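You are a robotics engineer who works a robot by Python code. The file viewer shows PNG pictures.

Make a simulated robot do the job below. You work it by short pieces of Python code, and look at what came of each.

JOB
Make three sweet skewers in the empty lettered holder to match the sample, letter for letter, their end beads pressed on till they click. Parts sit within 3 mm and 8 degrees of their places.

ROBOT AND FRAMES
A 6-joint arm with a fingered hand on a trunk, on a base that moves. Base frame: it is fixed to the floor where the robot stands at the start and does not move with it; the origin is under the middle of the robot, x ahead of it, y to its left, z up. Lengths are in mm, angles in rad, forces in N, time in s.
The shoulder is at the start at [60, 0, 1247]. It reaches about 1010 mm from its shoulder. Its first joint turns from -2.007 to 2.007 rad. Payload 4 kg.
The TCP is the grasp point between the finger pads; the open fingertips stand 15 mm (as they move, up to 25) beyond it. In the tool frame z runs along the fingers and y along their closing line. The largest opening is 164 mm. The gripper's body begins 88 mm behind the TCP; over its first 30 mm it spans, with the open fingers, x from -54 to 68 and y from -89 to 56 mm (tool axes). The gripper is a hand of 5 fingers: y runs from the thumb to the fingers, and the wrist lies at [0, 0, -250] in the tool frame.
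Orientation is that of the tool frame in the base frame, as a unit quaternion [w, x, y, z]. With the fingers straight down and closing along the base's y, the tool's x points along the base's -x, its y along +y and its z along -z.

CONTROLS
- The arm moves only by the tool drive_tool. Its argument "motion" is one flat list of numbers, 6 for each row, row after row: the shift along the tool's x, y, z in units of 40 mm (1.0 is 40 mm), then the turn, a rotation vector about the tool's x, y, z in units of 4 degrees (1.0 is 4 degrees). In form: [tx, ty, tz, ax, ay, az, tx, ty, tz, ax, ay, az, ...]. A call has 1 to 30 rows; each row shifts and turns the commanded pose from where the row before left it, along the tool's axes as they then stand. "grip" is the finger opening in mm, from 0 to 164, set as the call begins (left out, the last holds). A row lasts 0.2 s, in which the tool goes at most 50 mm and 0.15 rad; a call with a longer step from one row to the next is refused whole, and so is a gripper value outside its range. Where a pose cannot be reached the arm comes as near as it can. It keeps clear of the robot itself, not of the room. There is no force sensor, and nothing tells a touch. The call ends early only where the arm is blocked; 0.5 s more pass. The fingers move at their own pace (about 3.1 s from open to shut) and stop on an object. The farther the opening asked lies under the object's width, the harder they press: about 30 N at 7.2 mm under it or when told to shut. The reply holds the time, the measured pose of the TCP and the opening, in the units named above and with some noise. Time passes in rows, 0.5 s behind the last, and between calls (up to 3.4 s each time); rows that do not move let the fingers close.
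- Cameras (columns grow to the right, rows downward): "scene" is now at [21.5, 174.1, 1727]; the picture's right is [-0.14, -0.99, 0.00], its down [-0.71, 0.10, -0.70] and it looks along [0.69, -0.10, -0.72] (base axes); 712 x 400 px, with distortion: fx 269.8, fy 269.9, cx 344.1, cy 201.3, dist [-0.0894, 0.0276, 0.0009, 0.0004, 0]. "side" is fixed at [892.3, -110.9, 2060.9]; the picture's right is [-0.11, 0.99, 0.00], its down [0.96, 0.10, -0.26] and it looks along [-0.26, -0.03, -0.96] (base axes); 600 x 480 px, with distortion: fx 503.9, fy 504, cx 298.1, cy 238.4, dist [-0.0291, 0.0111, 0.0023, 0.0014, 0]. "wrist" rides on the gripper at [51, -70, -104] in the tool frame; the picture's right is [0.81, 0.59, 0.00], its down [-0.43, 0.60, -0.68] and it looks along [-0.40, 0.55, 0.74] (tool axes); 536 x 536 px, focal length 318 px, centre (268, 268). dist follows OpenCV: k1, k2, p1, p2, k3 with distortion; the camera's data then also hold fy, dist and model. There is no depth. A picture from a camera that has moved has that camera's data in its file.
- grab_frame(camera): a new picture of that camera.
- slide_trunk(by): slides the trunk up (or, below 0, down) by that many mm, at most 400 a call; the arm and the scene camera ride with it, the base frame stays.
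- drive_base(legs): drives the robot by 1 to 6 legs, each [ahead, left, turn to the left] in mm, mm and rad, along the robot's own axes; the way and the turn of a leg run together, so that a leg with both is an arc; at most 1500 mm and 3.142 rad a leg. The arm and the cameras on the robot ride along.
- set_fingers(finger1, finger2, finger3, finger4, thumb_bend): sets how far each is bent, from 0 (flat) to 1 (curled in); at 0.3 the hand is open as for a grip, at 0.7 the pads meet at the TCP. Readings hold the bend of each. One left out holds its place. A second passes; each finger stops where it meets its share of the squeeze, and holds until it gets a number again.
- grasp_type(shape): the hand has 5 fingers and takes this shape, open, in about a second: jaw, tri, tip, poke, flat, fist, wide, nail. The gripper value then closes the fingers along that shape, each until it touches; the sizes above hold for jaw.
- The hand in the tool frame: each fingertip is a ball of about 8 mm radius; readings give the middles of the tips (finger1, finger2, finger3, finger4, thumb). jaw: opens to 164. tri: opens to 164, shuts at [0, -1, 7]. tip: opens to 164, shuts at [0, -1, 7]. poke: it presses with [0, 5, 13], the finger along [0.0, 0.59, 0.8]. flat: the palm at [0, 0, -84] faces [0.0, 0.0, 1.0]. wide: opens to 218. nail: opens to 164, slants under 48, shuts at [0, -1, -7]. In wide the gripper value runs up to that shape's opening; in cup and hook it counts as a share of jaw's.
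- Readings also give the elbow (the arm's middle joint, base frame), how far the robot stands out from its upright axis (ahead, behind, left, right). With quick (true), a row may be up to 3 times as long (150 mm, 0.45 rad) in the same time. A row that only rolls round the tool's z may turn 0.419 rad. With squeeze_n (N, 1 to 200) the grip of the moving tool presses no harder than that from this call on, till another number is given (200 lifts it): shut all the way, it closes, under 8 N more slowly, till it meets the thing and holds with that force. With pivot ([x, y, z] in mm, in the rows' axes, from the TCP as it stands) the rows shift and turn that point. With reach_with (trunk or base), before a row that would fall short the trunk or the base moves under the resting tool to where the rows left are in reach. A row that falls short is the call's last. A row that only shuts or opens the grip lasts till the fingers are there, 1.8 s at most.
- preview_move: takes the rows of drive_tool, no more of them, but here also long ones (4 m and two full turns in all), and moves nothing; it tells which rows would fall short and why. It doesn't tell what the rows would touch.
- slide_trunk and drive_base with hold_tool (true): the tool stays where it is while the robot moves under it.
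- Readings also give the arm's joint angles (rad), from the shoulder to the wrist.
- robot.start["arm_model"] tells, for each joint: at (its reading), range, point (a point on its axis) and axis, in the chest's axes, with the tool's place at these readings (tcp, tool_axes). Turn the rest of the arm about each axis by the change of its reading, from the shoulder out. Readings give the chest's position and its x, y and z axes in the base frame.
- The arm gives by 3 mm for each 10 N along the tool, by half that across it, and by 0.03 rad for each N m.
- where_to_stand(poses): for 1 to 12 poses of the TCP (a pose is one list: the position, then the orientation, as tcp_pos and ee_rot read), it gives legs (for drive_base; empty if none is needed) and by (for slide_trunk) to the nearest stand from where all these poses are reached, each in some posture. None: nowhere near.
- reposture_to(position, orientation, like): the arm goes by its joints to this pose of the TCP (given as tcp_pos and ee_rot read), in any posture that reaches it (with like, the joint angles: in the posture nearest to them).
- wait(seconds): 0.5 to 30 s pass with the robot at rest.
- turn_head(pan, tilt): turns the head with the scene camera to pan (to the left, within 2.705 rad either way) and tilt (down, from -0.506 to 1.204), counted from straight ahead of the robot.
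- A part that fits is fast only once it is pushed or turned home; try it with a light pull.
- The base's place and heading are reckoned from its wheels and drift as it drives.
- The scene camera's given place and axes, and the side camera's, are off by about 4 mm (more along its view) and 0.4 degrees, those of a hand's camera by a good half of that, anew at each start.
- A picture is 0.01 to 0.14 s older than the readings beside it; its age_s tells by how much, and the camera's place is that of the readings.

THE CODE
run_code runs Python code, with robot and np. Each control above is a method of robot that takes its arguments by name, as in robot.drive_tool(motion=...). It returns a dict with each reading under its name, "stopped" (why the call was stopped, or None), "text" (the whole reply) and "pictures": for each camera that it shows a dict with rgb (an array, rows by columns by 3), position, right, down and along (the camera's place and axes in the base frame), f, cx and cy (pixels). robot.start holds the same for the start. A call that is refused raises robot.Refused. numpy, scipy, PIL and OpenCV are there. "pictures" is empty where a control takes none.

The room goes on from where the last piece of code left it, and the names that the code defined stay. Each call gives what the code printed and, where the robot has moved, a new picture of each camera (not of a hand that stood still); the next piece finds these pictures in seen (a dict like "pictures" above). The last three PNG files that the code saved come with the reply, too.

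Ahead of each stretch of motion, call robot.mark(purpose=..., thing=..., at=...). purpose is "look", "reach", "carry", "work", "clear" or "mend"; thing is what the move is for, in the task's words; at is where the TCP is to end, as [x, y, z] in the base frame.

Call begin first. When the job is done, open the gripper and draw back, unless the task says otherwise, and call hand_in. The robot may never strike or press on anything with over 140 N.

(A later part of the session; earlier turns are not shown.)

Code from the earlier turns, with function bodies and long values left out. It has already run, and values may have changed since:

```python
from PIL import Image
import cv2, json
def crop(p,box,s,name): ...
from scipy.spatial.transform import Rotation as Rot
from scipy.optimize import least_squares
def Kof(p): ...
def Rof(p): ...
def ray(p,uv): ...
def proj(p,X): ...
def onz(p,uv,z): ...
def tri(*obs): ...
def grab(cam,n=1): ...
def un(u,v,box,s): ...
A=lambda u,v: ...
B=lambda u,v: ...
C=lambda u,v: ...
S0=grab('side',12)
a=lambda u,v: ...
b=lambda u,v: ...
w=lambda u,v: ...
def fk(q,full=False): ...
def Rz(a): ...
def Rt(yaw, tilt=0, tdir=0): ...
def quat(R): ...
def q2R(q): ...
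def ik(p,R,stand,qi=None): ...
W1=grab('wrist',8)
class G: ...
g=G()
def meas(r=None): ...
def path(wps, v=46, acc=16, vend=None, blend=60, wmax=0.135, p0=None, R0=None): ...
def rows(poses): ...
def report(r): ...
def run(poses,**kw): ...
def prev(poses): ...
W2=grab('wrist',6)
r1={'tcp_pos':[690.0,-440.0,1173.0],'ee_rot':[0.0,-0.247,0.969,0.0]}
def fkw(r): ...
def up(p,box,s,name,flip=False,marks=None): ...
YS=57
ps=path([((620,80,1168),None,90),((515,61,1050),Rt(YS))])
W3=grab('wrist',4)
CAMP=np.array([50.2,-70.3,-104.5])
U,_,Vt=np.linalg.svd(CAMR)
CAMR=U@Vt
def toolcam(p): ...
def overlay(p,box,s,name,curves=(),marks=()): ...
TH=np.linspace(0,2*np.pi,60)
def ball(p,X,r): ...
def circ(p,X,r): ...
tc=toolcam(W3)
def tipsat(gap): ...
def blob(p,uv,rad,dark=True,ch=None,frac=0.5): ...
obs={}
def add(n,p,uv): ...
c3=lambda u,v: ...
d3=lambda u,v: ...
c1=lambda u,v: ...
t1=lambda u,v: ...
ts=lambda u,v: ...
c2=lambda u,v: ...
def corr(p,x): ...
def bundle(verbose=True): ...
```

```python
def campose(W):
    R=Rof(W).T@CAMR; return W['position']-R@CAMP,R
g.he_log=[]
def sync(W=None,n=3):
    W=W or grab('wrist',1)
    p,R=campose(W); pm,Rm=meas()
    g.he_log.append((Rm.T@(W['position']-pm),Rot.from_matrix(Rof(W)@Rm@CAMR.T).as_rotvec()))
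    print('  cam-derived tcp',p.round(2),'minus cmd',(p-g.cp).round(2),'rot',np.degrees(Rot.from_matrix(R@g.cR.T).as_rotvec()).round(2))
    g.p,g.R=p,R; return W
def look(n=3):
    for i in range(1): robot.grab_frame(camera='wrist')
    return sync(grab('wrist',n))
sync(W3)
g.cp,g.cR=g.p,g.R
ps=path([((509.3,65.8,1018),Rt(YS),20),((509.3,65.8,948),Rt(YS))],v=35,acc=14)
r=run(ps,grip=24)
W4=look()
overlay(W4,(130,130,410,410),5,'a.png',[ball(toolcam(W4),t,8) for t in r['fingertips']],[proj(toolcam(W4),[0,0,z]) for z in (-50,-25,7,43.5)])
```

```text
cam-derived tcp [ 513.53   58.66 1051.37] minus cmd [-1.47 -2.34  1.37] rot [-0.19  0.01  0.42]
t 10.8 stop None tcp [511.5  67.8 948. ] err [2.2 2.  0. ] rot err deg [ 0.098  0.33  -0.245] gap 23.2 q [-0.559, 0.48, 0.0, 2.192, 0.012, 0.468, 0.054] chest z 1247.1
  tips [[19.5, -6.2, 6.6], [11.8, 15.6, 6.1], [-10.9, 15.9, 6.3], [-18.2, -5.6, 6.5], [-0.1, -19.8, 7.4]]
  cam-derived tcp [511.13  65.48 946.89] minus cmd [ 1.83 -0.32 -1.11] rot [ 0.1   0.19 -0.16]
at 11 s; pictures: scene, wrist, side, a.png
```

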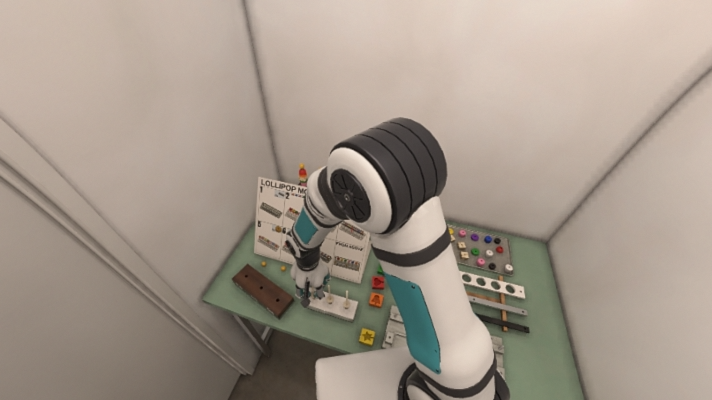

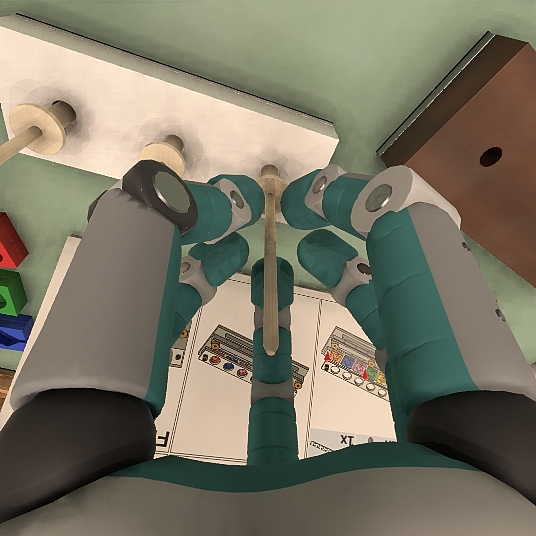

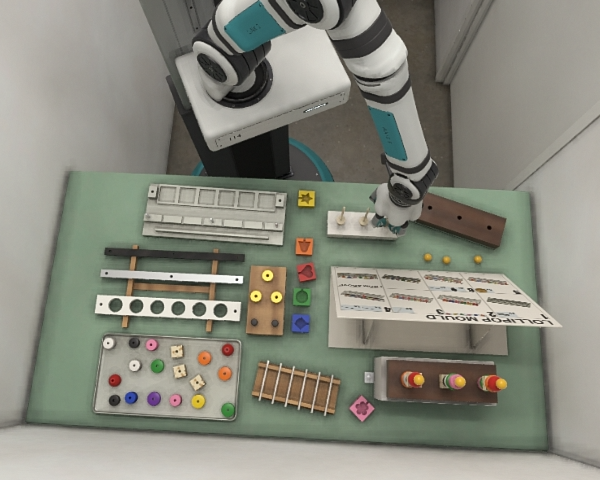

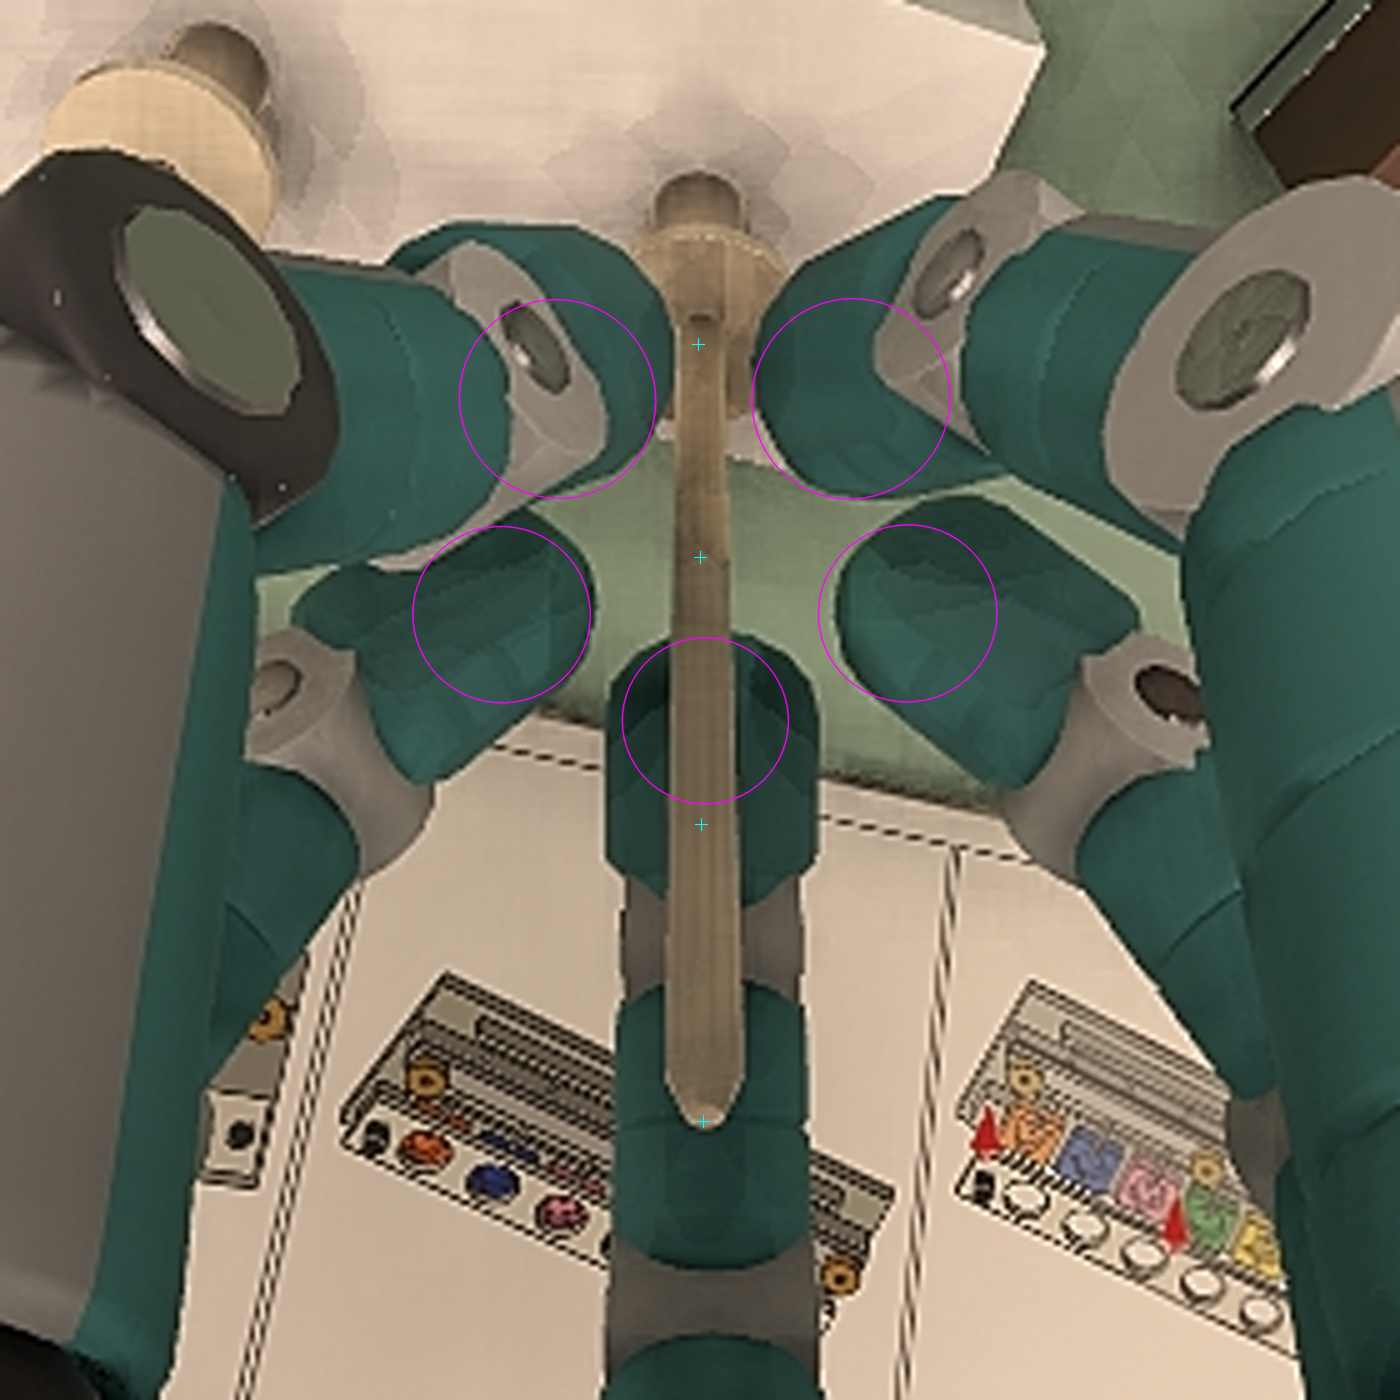

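```python
c4=lambda u,v:un(u,v,(130,130),5)
Wc=corr(W4,g.he)
print('hC',proj(Wc,g.X['hC']),blob(W4,(490,156),18,ch=[1,0,0]))
print('t1',proj(Wc,g.X['t1']),c4(705,1116))
overlay(W4,(0,80,320,240),5,'a.png',[circ(Wc,g.X[k],11) for k in ('c1','c2','c3')]+[circ(Wc,g.X[k],2.5) for k in ('c1','c2','c3')]+[circ(Wc,np.r_[g.X[k][:2],885.8],5) for k in ('c1','c2','c3')])
Wc3=corr(W3,g.he)
overlay(W3,(50,30,460,200),3.8,'b.png',[circ(Wc3,g.X[k],11) for k in ('c1','c2','c3')]+[circ(Wc3,g.X[k],2.5) for k in ('c1','c2','c3','t1','t3')]+[circ(Wc3,g.X['hC'],5)])
print(g.he_log)
```

```text
hC [494.356 156.096] [490.512 156.344]
t1 [274.954 354.566] (270.6, 352.8)
[(array([  51.232,  -71.091, -104.585]), array([ 0.001,  0.001, -0.001])), (array([  49.335,  -72.661, -103.193]), array([ 0.002, -0.   ,  0.002]))]
at 11 s; pictures: a.png, b.png
```

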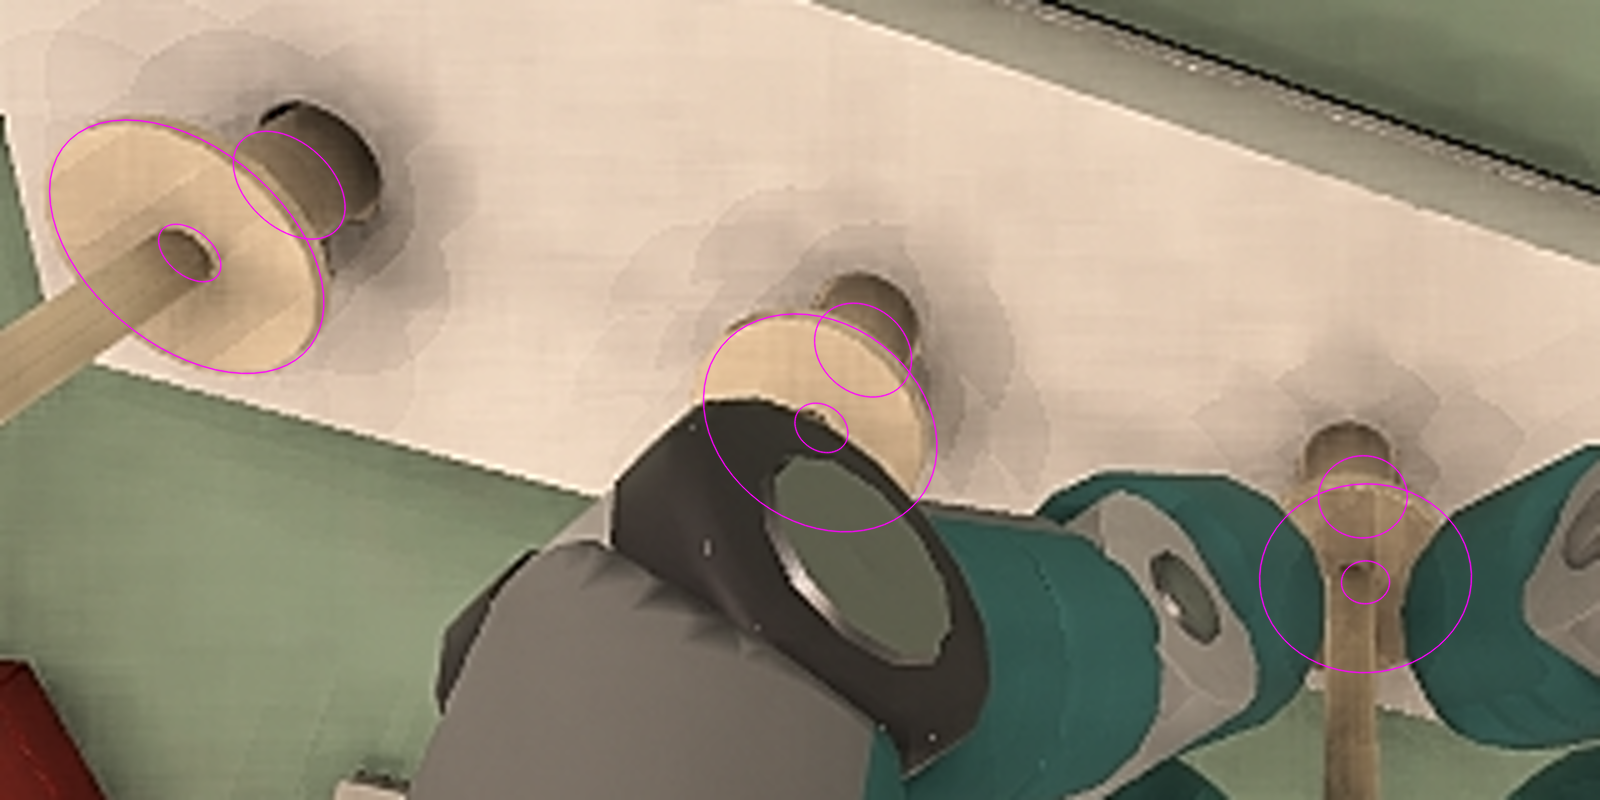

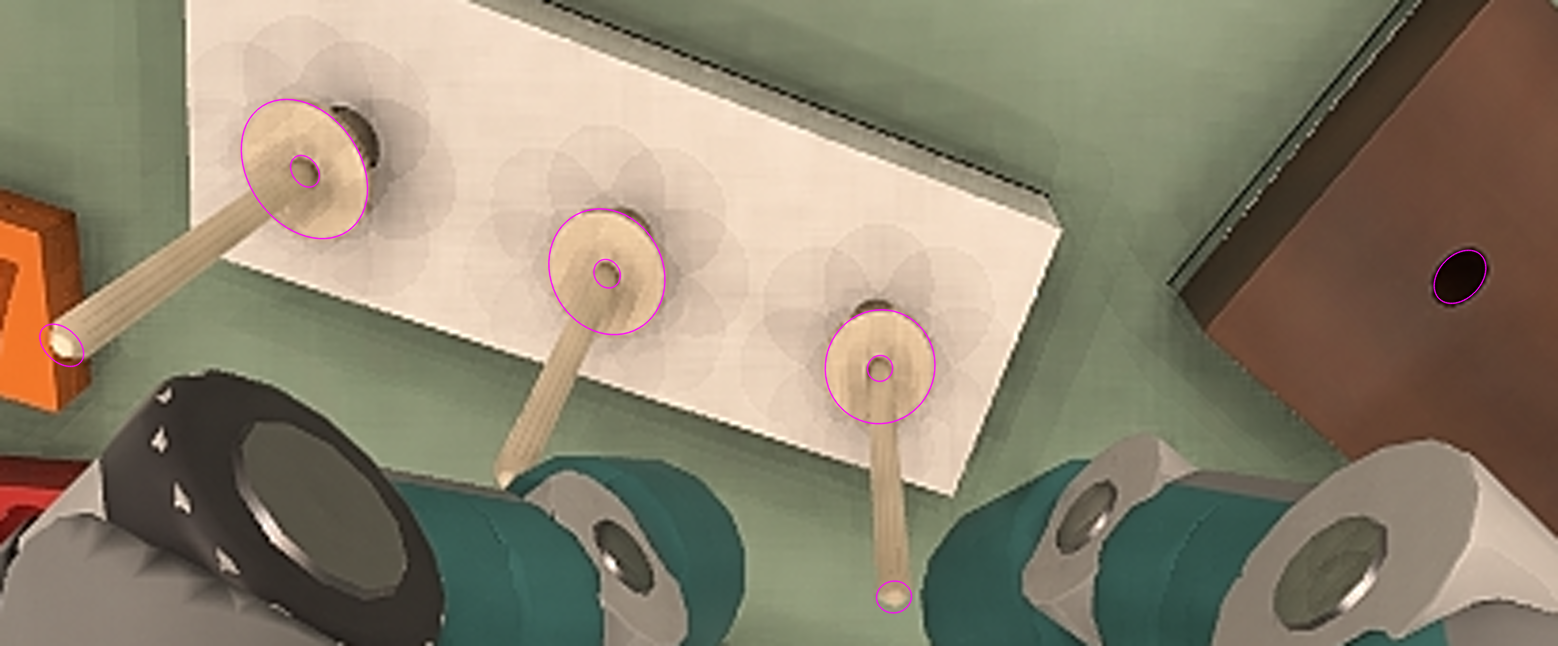

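```python
def hold(n=1): return [(g.cp.copy(),g.cR.copy())]*n
r=run(hold(1),grip=0,squeeze_n=15)
W5=look()
robot.mark(purpose='carry',thing='stick for A',at=[489,321,955])
ps=path([(g.cp+[0,0,50],None)],v=25,acc=10)
r=run(ps)
W6=look()
up(W5,(170,100,370,380),4,'a.png'); up(W6,(170,100,370,380),4,'b.png')
```

```text
t 12.1 stop None tcp [512.7  66.5 947.5] err [ 3.4  0.7 -0.5] rot err deg [ 0.098  0.33  -0.245] gap 0.0 q [-0.557, 0.482, 0.0, 2.19, 0.012, 0.469, 0.054] chest z 1247.1
  tips [[8.2, -2.5, 10.9], [4.7, 6.7, 10.6], [-3.9, 7.0, 10.7], [-8.2, -3.3, 10.1], [-0.4, -8.1, 8.3]]
  cam-derived tcp [510.89  67.27 947.91] minus cmd [ 1.59  1.47 -0.09] rot [ 0.17  0.27 -0.18]
t 13.6 stop None tcp [512.   67.3 998.6] err [2.7 1.5 0.6] rot err deg [ 0.098  0.33  -0.245] gap 0.0 q [-0.559, 0.354, 0.0, 2.201, 0.01, 0.585, 0.058] chest z 1247.1
  tips [[9.0, -3.5, 8.1], [6.6, 5.6, 6.7], [-0.9, 6.5, 10.1], [-6.2, -1.8, 10.3], [-0.4, -8.1, 8.3]]
  cam-derived tcp [511.88  67.02 999.68] minus cmd [2.58 1.22 1.68] rot [ 0.05  0.18 -0.21]
at 14 s; pictures: scene, wrist, side, a.png, b.png
```

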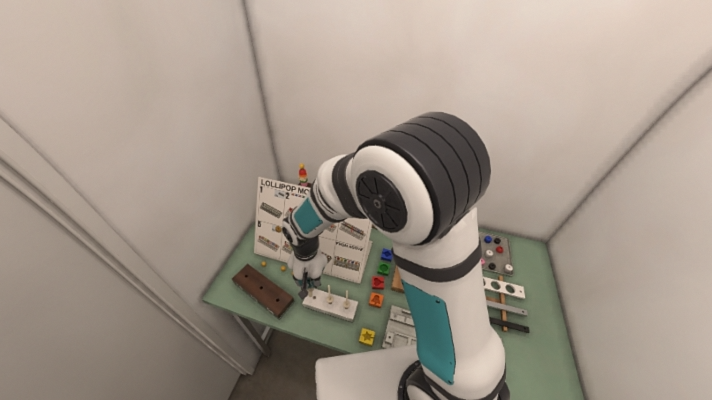

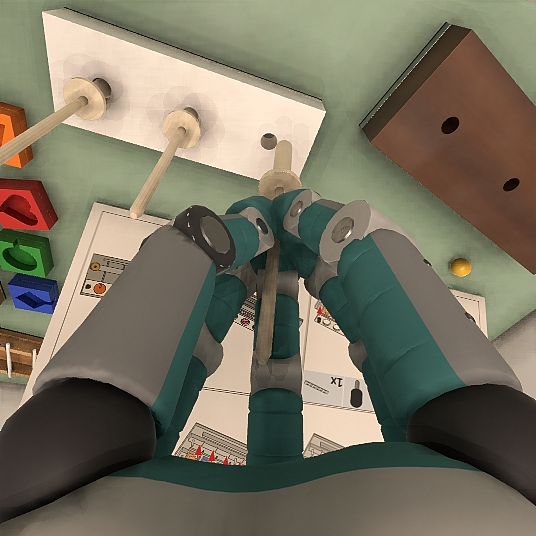

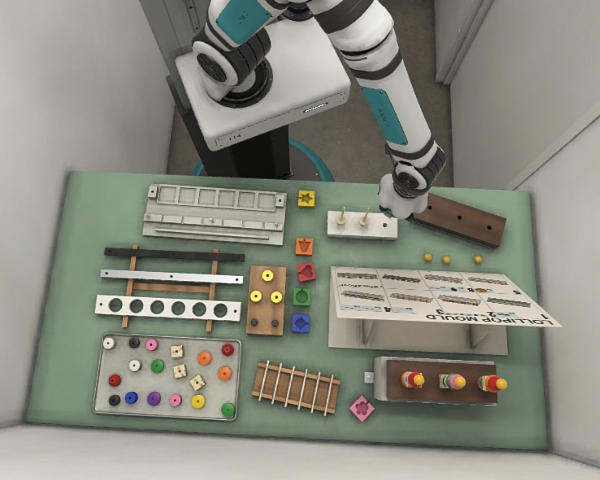

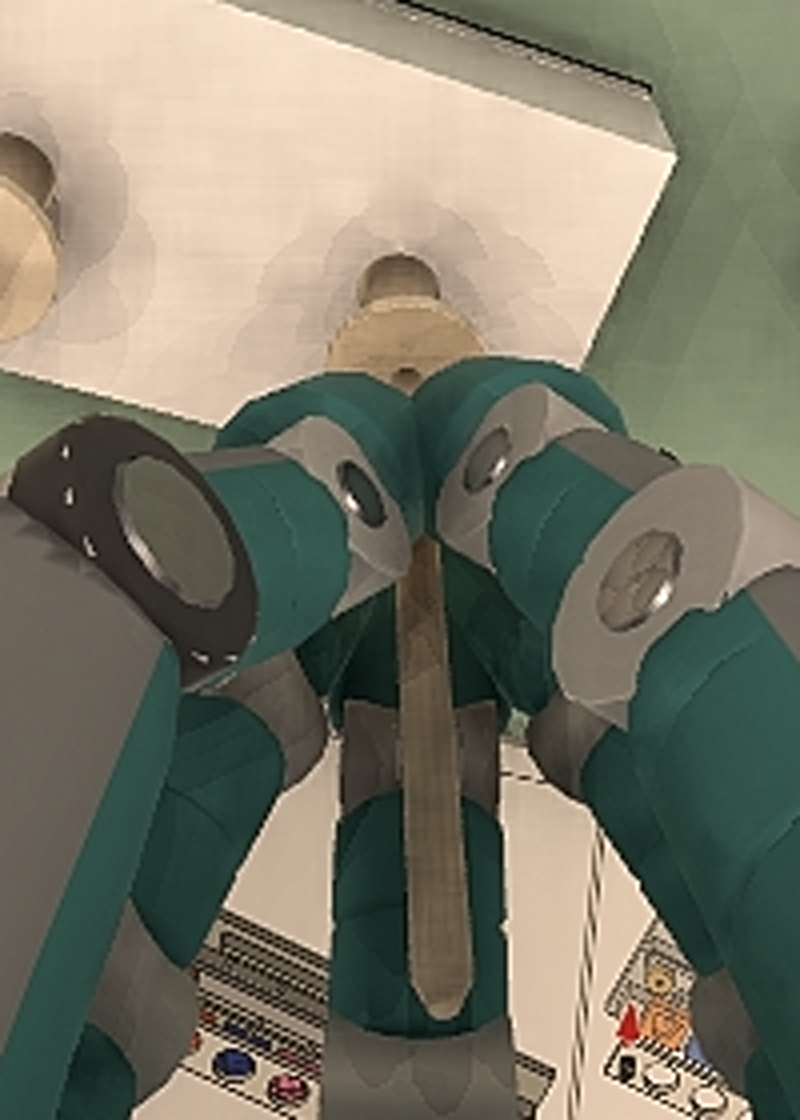

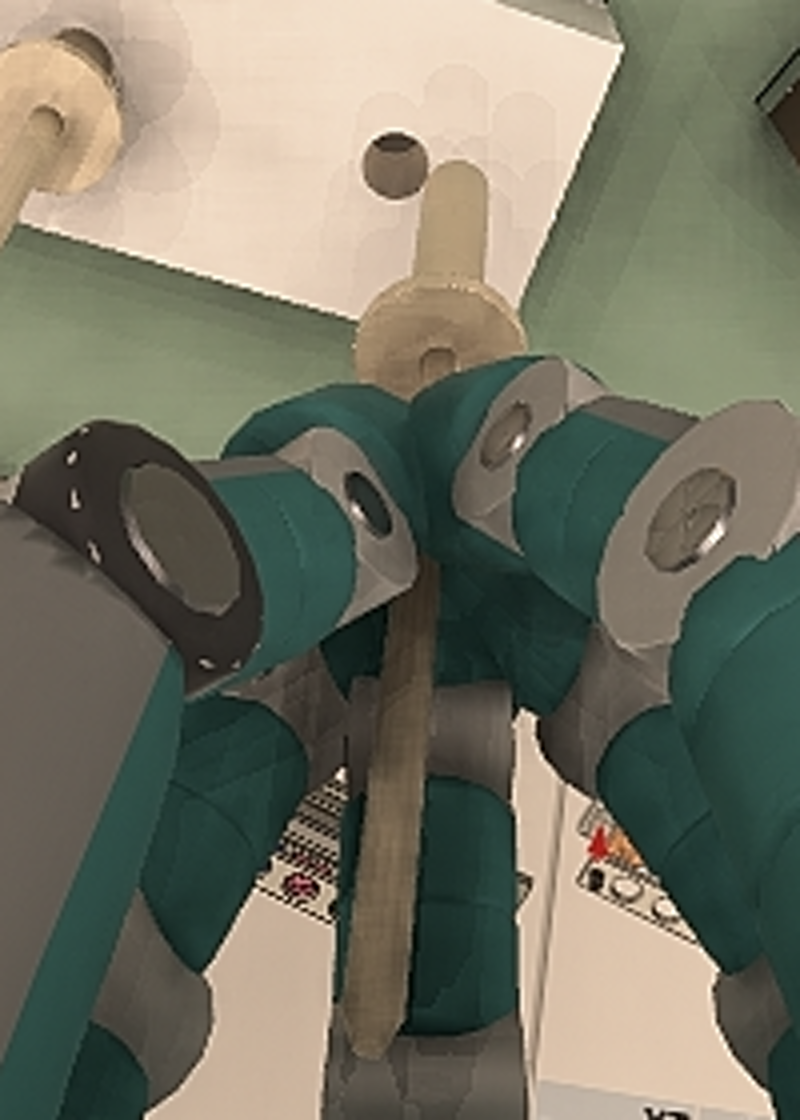

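```python
HE=np.array([-1.3,0,0,0,0,0.])
def tcam(W): return corr(toolcam(W),HE)
def basis(d):
    e1=np.cross(d,[0.3,0.9,0.1]);e1/=np.linalg.norm(e1);return e1,np.cross(d,e1)
def circ3(p,X,d,r):
    e1,e2=basis(d);return proj(p,np.array(X)+r*(np.outer(np.cos(TH),e1)+np.outer(np.sin(TH),e2)))
def cyl(p,X0,X1,r):
    d=(X1-X0)/np.linalg.norm(X1-X0);n=np.cross(d,X0-p['position']);n/=np.linalg.norm(n)
    return [proj(p,[X0+s*r*n,X1+s*r*n]) for s in (-1,1)]
def stickdraw(p,c,d,L=46):
    # c collar top centre, d unit vector toward the peg's end
    return [circ3(p,c,d,10.75),circ3(p,c,d,2.2),circ3(p,c-94*d,d,1.2),circ3(p,c+L*d,d,4.5)]+cyl(p,c,c-90*d,2.2)+cyl(p,c+10*d,c+L*d,4.5)
up(W6,(245,128,315,208),14,'a.png'); up(W6,(235,320,295,380),14,'b.png'); up(W4,(240,320,300,380),14,'c.png')
```

```text
at 14 s; pictures: a.png, b.png, c.png
```

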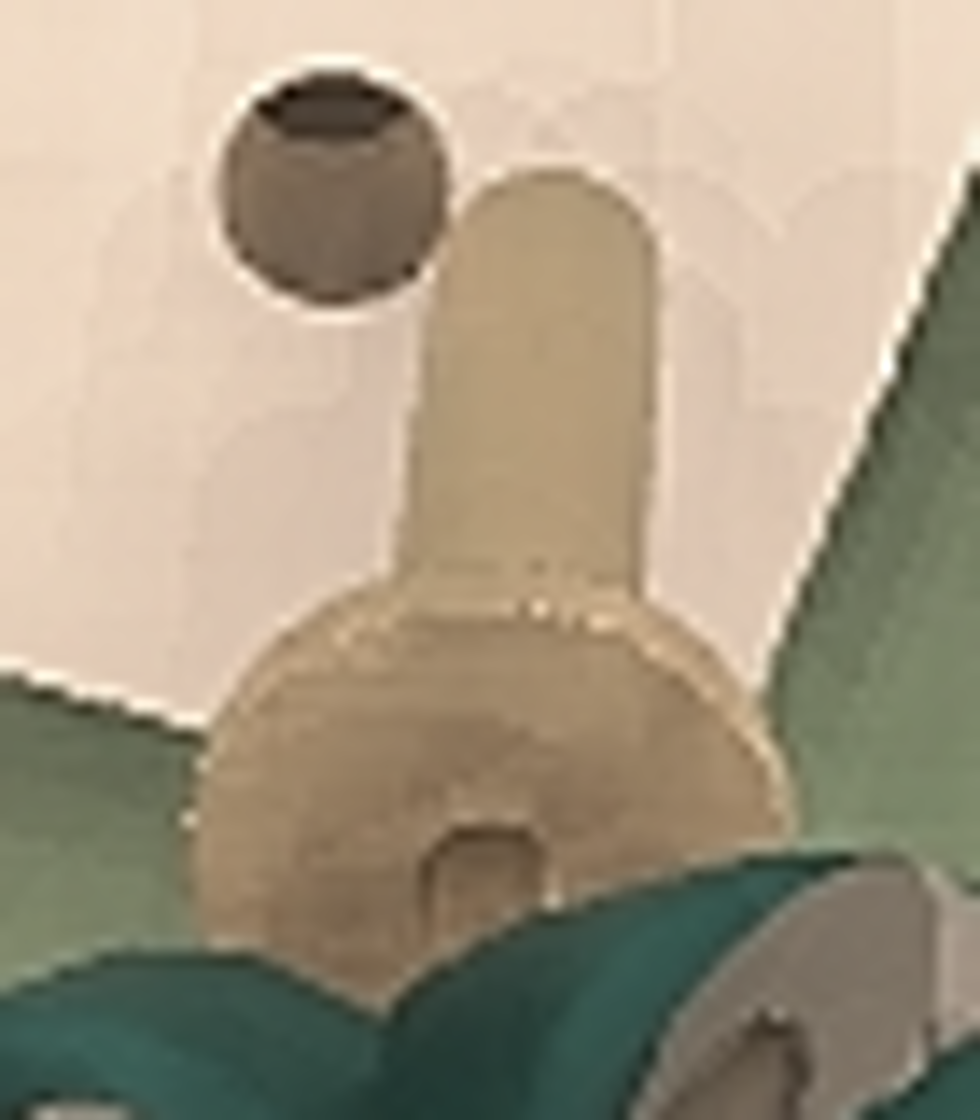

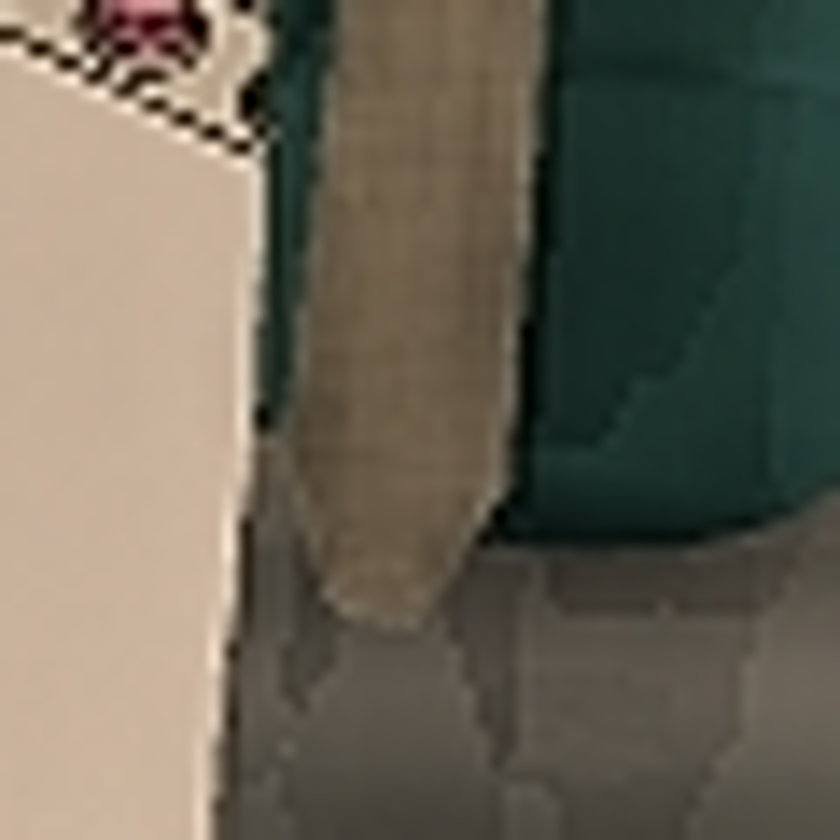

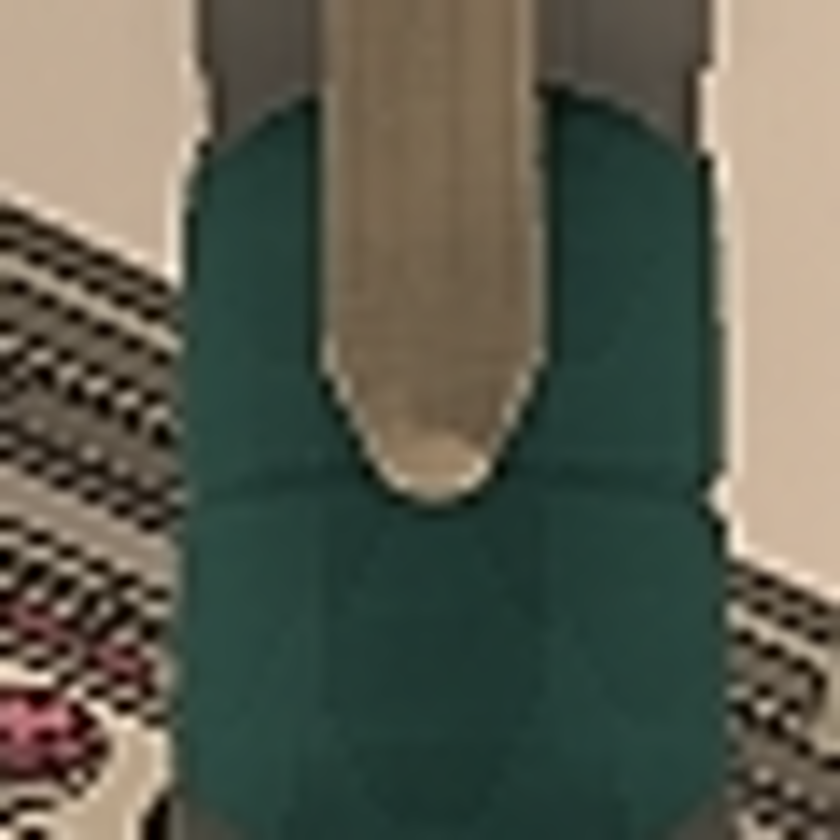

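```python
def fitstick(W,tip,col,grip=None,z0=None,end=None,L=None,vert=False):
    p=tcam(W)
    def f(x):
        c=x[:3];d=np.r_[x[3:5],1];d/=np.linalg.norm(d)
        res=[(proj(p,c)-col)/0.4,(proj(p,c-94*d)-tip)/0.4]
        if grip is not None:
            gp=c+d*(grip[2]-c[2])/d[2]; res.append((gp[:2]-grip[:2])/1.0)
        if z0 is not None: res.append([(c[2]-z0)/0.7])
        if vert: res.append(x[3:5]/0.003)
        return np.concatenate(res)
    s=least_squares(f,[0,0,43,0,0]);c=s.x[:3];d=np.r_[s.x[3:5],1];d/=np.linalg.norm(d)
    print('collar',c,'dir deg',np.degrees(d[:2]),'at grip',c+d*(9-c[2])/d[2],'res',s.fun.round(1));return c,d
c,d=fitstick(W4,np.array([270.5,352.9]),np.array([270.0,196.3]),vert=True)
c4_=c
c,d=fitstick(W6,np.array([261.7,362.1]),np.array([279.2,190.4]),z0=c4_[2])
c,d=fitstick(W6,np.array([261.7,362.1]),np.array([279.2,190.4]),grip=np.mean(g.r['fingertips'],0))
c,d=fitstick(W6,np.array([261.7,362.1]),np.array([279.2,190.4]),z0=c4_[2],grip=np.mean(g.r['fingertips'],0))
p=tcam(W6)
overlay(W6,(245,128,315,208),14,'a.png',stickdraw(p,c,d,44)+[circ3(p,c+3*d,d,11),circ3(p,c,d,11)])
```

```text
collar [-0.095 -1.656 43.527] dir deg [0.08  0.057] at grip [-0.143 -1.691  9.   ] res [-0.4  0.   0.2 -0.   0.5  0.3]
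collar [ 5.834 -1.593 43.527] dir deg [ 7.509 -2.216] at grip [ 1.267 -0.245  9.   ] res [ 0. -0.  0.  0.  0.]
collar [ 5.907 -1.697 43.296] dir deg [ 7.388 -2.064] at grip [ 1.445 -0.45   9.   ] res [ 0.   0.   0.   0.  -0.2 -0.2]
collar [ 5.869 -1.635 43.434] dir deg [ 7.462 -2.154] at grip [ 1.343 -0.328  9.   ] res [ 0.  -0.   0.  -0.  -0.3 -0.1 -0.1]
at 14 s; pictures: a.png
```

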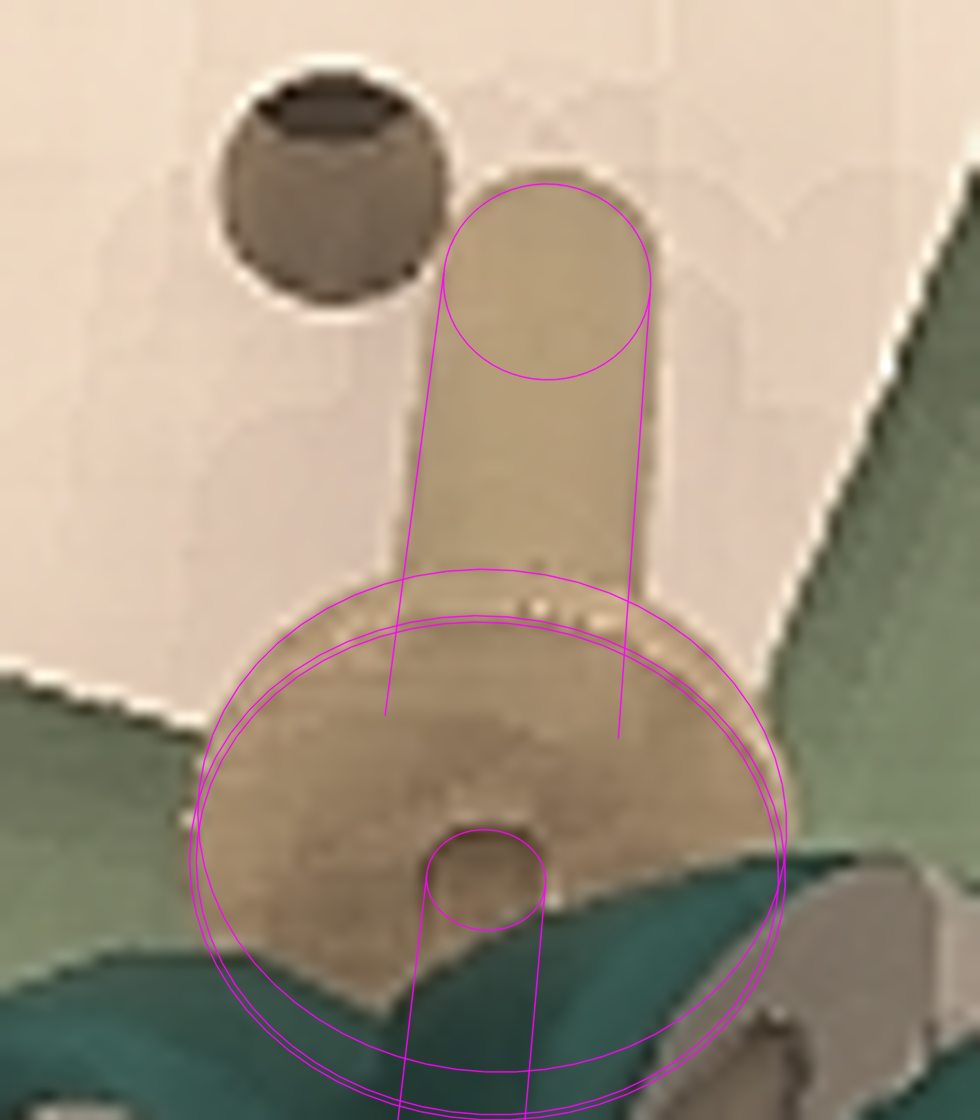

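```python
g.cp=g.cp+[2.3,1.1,0.2]; g.cR=Rot.from_rotvec(np.radians([0.1,0.25,-0.2])).as_matrix()@g.cR
def align(d):
    k=np.cross(d,[0,0,1.]);s=np.linalg.norm(k)
    return Rot.from_rotvec(k/max(s,1e-9)*np.arcsin(s)).as_matrix()
Rn=Rt(YS)@align(d)
hA=g.X['hA']+[0.5,-1.2,0]
tgt=np.r_[hA[:2],885.8+12+46]-Rn@c
print(tgt,Rn@d)
ps=path([((tgt[0]+3,tgt[1]-50,1002),Rn,40),(tgt,Rn)],v=42,acc=14)
r=run(ps)
W7=look()
p=tcam(W7)
overlay(W7,(235,100,335,210),10,'a.png',stickdraw(p,c,d,44)); up(W7,(235,320,295,380),10,'b.png')
```

```text
[489.895 319.517 987.659] [-0.  0. -1.]
t 15.9 stop None tcp [490.1 319.1 987.5] err [ 0.205 -0.417 -0.159] rot err deg [ 0.139 -0.17  -0.188] gap 0.0 q [-0.838, 0.862, 0.0, 1.349, -0.169, 0.942, 0.447] chest z 1245.7
  tips [[10.0, -1.9, 8.0], [6.6, 5.6, 6.7], [-0.9, 6.5, 10.1], [-5.1, -0.3, 10.2], [-0.4, -8.1, 8.3]]
  cam-derived tcp [489.52 320.19 987.83] minus cmd [-0.38  0.68  0.17] rot [ 0.1  -0.14 -0.28]
at 16 s; pictures: scene, wrist, side, a.png, b.png
```

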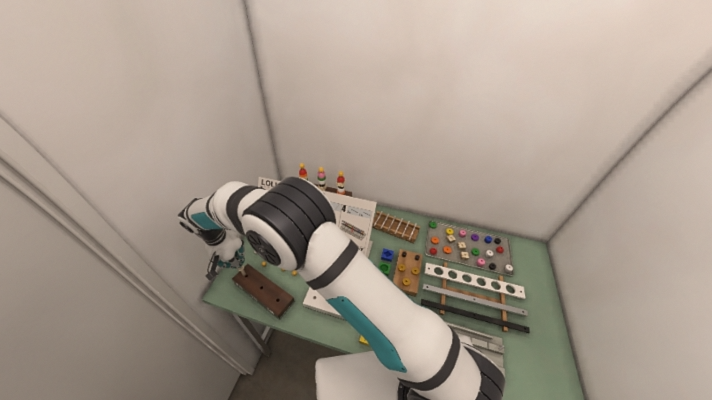

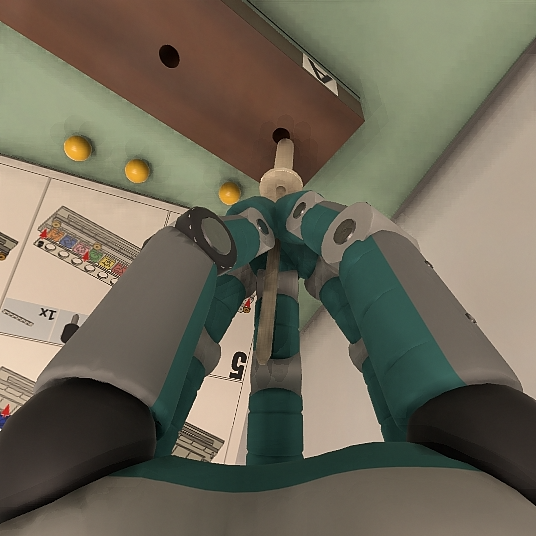

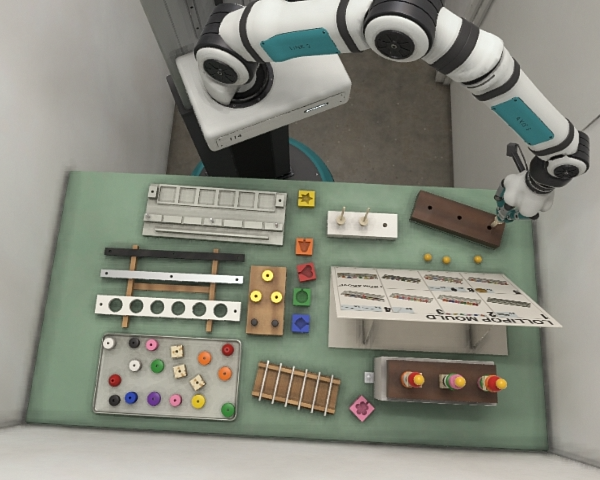

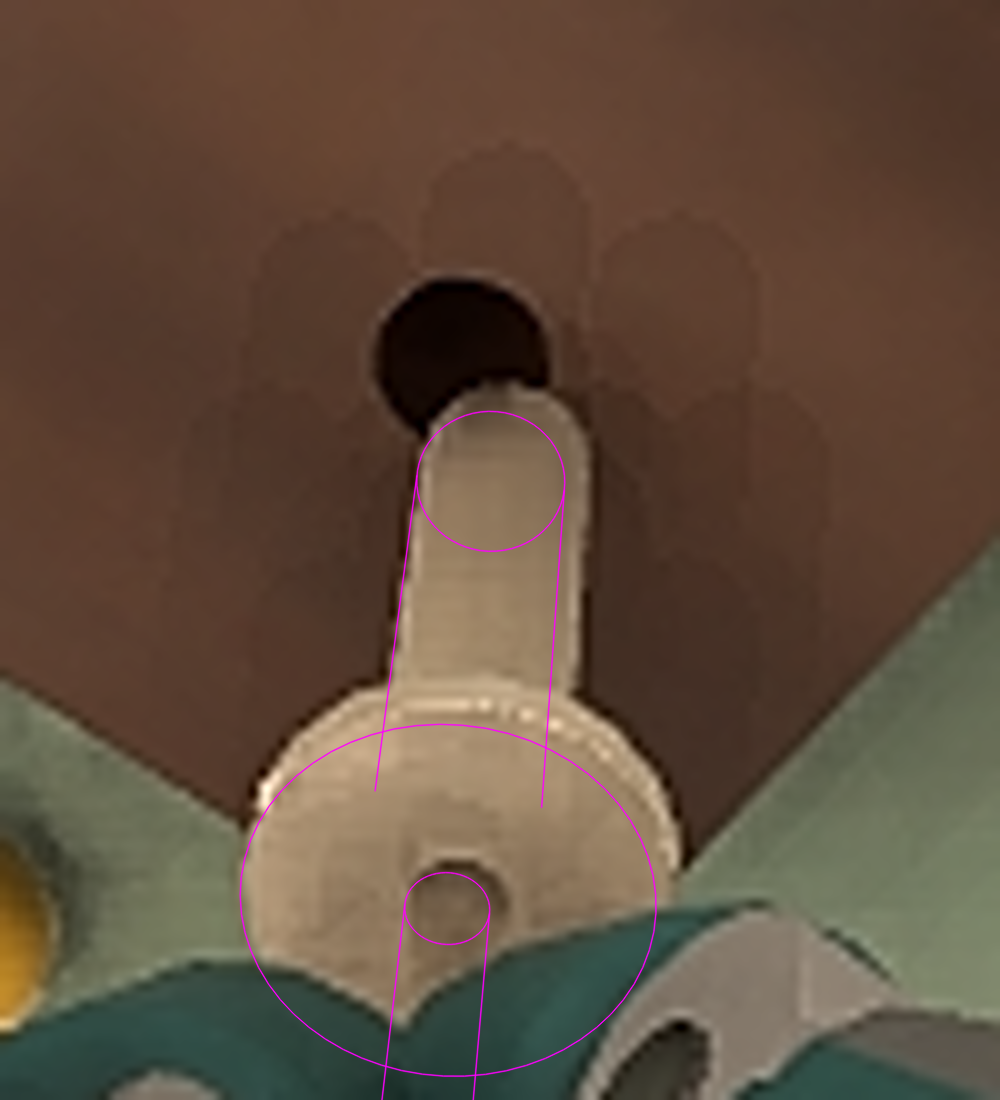

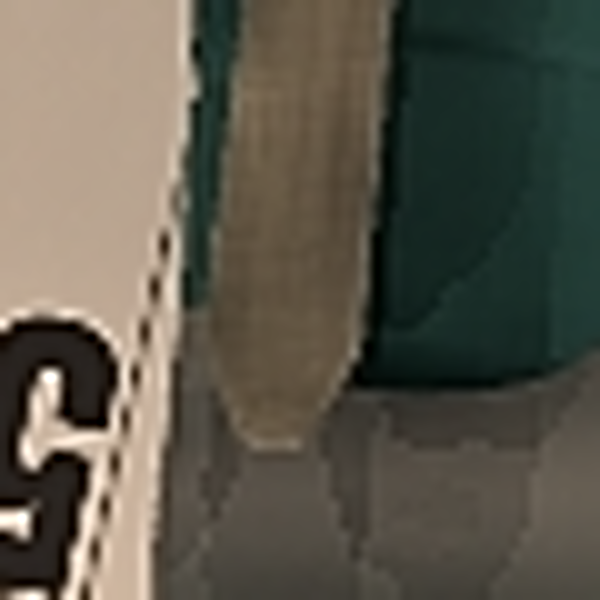

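```python
def fuse(W,r):
    p,R=campose(W); pm,Rm=meas(r)
    Rf=Rot.from_matrix([R,Rm]).mean().as_matrix(); pf=(p+pm)/2
    V=dict(W); V['position']=pf+Rf@CAMP; V['right'],V['down'],V['along']=CAMR@Rf.T; V['tp']=pf; V['tR']=Rf; return V
def refuse(W,r): W.update(fuse(W,r))
L_=[l[2] for l in g.log]
refuse(W1,r1);refuse(W2,L_[0]);refuse(W3,L_[1]);refuse(W4,L_[2]);refuse(W5,L_[3]);refuse(W6,L_[4]);refuse(W7,L_[5])
def look(n=3):
    robot.grab_frame(camera='wrist'); W=sync(grab('wrist',n)); refuse(W,g.r); g.p,g.R=W['tp'],W['tR']; return W
def edgefit(p,X0,r,z=None,d=None,sign=1,ch=(1,1,1),srch=3,n=72,kind='circ',mask=None,ret=False):
    # fit image offset+scale of a projected circle/ball outline to the strongest edge; returns the pixel of its centre
    im=cv2.GaussianBlur((p['rgb'].astype(np.float32)@np.array(ch,np.float32)),(0,0),0.6)
    cu=(ball(p,X0,r) if kind=='ball' else circ(p,X0,r) if d is None else circ3(p,X0,d,r))[:-1]; c0=proj(p,X0)
    tn=np.roll(cu,-1,0)-np.roll(cu,1,0); nr=np.c_[tn[:,1],-tn[:,0]]; nr/=np.linalg.norm(nr,axis=1)[:,None]; nr*=np.sign(((cu-c0)*nr).sum(1))[:,None]
    x=np.zeros(3)
    for it,sr in enumerate((srch,min(srch,2),1.5)):
        q=c0+x[:2]+(cu-c0)*(1+x[2]); t=np.arange(-sr,sr+.01,0.1)
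        smp=lambda o:cv2.remap(im,(q[:,0,None]+nr[:,0,None]*(t+o)).astype(np.float32),(q[:,1,None]+nr[:,1,None]*(t+o)).astype(np.float32),cv2.INTER_CUBIC)
        gr=(smp(.6)-smp(-.6)); gr=np.abs(gr) if sign==0 else gr*sign
        k=gr.argmax(1); w_=gr.max(1); e=q+nr*t[k][:,None]
        ok=(w_>0.3*np.percentile(w_,70))&(k>0)&(k<len(t)-1)
        if mask is not None: ok&=mask(e)
        s=least_squares(lambda x:((c0+x[:2]+(cu-c0)*(1+x[2])-e)*nr).sum(1)[ok],x,loss='cauchy',f_scale=0.25); x=s.x
    if ret: return c0+x[:2],r*(1+x[2]),float(np.median(np.abs(s.fun))),int(ok.sum())
    return c0+x[:2]
def efit(p,uv,z,r,**kw):
    o=edgefit(p,onz(p,uv,z),r,ret=True,**kw); print('   efit',np.round(o[0],2),'r %.2f res %.2f n %d'%o[1:]); return o[0]
add('hA',W7,efit(W7,(280.6,135.5),885.8,5.3,mask=lambda e:(e[:,1]<137.5)|(e[:,0]<276)))
add('hB',W7,efit(W7,(169.5,56),885.8,5.3))
add('hC',W4,efit(W4,(490.5,156.3),885.8,5.3))
add('hC',W6,efit(W6,(450.5,125),885.8,5.3)); add('hB',W6,efit(W6,(511,184.5),885.8,5.3))
YB=(1,0.3,-1.3)
for n,uv in [('b3',(77.5,148)),('b2',(137,171)),('b1',(230,193))]: add(n,W7,efit(W7,uv,863,9,kind='ball',ch=YB,sign=-1))
add('b3',W6,efit(W6,(461,267),863,9,kind='ball',ch=YB,sign=-1))
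add('t2',W6,(134.5,216.5))
def bundle(verbose=True,only=None):
    names=[n for n in obs if len(obs[n])>1]
    X0=np.array([g.X[n] if n in g.X else tri(*obs[n])[0] for n in names])
    views=[]
    for n in names:
        for p,_ in obs[n]:
            if 'dist' not in p and not any(p is v for v in views): views.append(p)
    def cams(x):
        d={id(S0):corr(S0,x[6:12])}
        for i,v in enumerate(views): d[id(v)]=corr(v,x[:6]+x[12+6*i:18+6*i])
        return d
    k=12+6*len(views)
    byv={}
    for i,n in enumerate(names):
        for p,uv in obs[n]: byv.setdefault(id(p),[]).append((i,uv))
    byv={a:(np.array([t[0] for t in b]),np.array([t[1] for t in b])) for a,b in byv.items()}
    def f(x):
        d=cams(x);X=x[k:].reshape(-1,3);res=[[(x[0]+169*x[4]+1.35)/0.15],x[:3]/2,x[3:6]/0.004,x[6:9]/12,x[9:12]/0.012,(x[12:k].reshape(-1,6)/[.55,.55,.55,.001,.001,.001]).ravel()]
        res[0]=[(-x[0]+169*x[4]-1.35)/0.15]
        for a,(ii,uv) in byv.items(): res.append(((np.atleast_2d(proj(d[a],X[ii]))-uv)/0.25).ravel())
        return np.concatenate(res)
    s=least_squares(f,np.r_[np.zeros(k),X0.ravel()],x_scale='jac',loss='soft_l1',f_scale=2)
    x=s.x;d=cams(x);X=x[k:].reshape(-1,3);g.he=x[:6];g.sc=x[6:12];g.X.update(zip(names,X));g.cams=d
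    sd=np.sqrt(np.diag(np.linalg.inv(s.jac.T@s.jac)))
    if verbose:
        print('hand-eye',x[:3],np.degrees(x[3:6]),'sd',sd[:3],np.degrees(sd[3:6]),'side',x[6:9],np.degrees(x[9:12]))
        for i,n in enumerate(names):
            if only is None or n in only: print(n,X[i].round(1),sd[k+3*i:k+3*i+3].round(1),[np.round(proj(d[id(p)],X[i])-uv,1).tolist() for p,uv in obs[n]])
        if only is None: print(np.c_[x[12:k].reshape(-1,6)[:,:3],np.degrees(x[12:k].reshape(-1,6)[:,3:])].round(2))
bundle()
```

```text
efit [280.74 135.93] r 5.48 res 0.09 n 40
   efit [168.9   56.18] r 5.52 res 0.13 n 59
   efit [490.41 156.54] r 5.46 res 0.10 n 59
   efit [449.74 125.06] r 5.48 res 0.09 n 59
   efit [510.73 184.3 ] r 5.42 res 0.10 n 59
   efit [ 77.3 148.3] r 8.88 res 0.22 n 59
   efit [136.69 170.9 ] r 8.88 res 0.18 n 59
   efit [229.09 193.16] r 8.77 res 0.11 n 59
   efit [460.57 267.2 ] r 8.63 res 0.16 n 59
hand-eye [-1.484  1.991  1.875] [ 0.076 -0.046  0.067] sd [0.382 1.879 2.022] [0.101 0.117 0.114] side [ 3.054 -3.376  2.489] [ 0.175 -0.138  0.147]
hA [493.1 319.  887.1] [1.7 0.9 2.3] [[0.1, -0.1], [-0.1, -0.0], [-0.0, -0.0]]
hB [475.9 245.7 886.1] [1.6 0.8 2.2] [[-0.2, 0.2], [-0.2, -0.5], [-0.1, 0.1], [-0.0, -0.1], [0.2, 0.1]]
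hC [458.  171.5 887.2] [1.6 0.9 2.4] [[-0.4, -0.0], [-0.1, -0.2], [-0.0, -0.2], [0.0, 0.0], [0.2, 0.2]]
c1 [512.4  65.7 906.5] [1.4 0.7 2.3] [[0.1, -0.1], [0.0, 0.0]]
c2 [515.6  10.8 906.3] [1.4 0.8 2.3] [[0.3, -0.2], [0.0, 0.1]]
c3 [519.1 -44.2 906.2] [1.3 0.9 2.3] [[-0.1, 0.0], [-0.0, -0.0]]
t1 [512.6  65.2 999.7] [1.4 0.7 2.3] [[0.1, -0.1], [0.0, 0.0]]
t2 [516.   10.3 999.2] [1.3 0.8 2.2] [[-0.1, 0.1], [0.0, 0.0], [-0.0, -0.0]]
t3 [519.2 -44.  999.5] [1.3 0.9 2.2] [[-0.1, 0.1], [-0.0, -0.0]]
pink1 [ 858.2 -451.3  874.2] [1.8 1.5 4.3] [[0.0, -0.0], [-0.0, -0.0]]
nou1 [ 866.6 -390.   872.2] [1.6 1.6 3.8] [[-0.1, 0.1], [0.1, 0.0]]
nou3 [ 929.6 -332.1  871.4] [1.6 1.6 3.4] [[-0.1, 0.0], [0.0, 0.0]]
orange1 [ 874.  -325.7  864.9] [1.4 1.7 3.4] [[0.1, -0.1], [-0.1, -0.0]]
orange2 [ 903.2 -273.5  865. ] [1.4 1.7 3.2] [[0.0, -0.0], [-0.0, -0.0]]
red1 [ 849.7 -274.6  874.4] [1.2 1.7 3.1] [[0.0, -0.0], [-0.0, -0.0]]
sA [ 863.2  262.8 1110.9] [1.4 1.  2.5] [[-0.1, 0.1], [0.1, 0.0]]
sB [ 867.5  187.6 1111.3] [1.4 0.9 2.5] [[0.2, -0.1], [-0.1, -0.0]]
sC [ 871.7  112.7 1111.4] [1.4 0.8 2.5] [[-0.1, -0.0], [0.0, 0.0]]
b1 [568.9 301.2 861.3] [1.7 0.8 2.3] [[-0.2, 0.2], [0.0, 0.2], [0.0, -0.0]]
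b2 [578.7 225.1 861.5] [1.6 0.8 2.3] [[0.1, 0.2], [0.0, 0.0], [-0.0, -0.1]]
b3 [576.  180.4 863.2] [1.6 0.9 2.4] [[0.9, -0.6], [0.6, 1.2], [0.1, 0.5], [-102.7, -26.4]]
[[ 0.11  0.12  0.08  0.01 -0.01  0.02]
 [ 0.43  0.33  0.19  0.03 -0.05  0.04]
 [-0.11  0.37  0.5   0.03  0.02  0.  ]
 [-0.65 -1.14 -0.73 -0.09  0.04 -0.05]
 [ 0.    0.14  0.05  0.01  0.   -0.  ]
 [ 0.07  0.   -0.03  0.   -0.01  0.  ]]
at 16 s; pictures: none, as the robot has not moved
```

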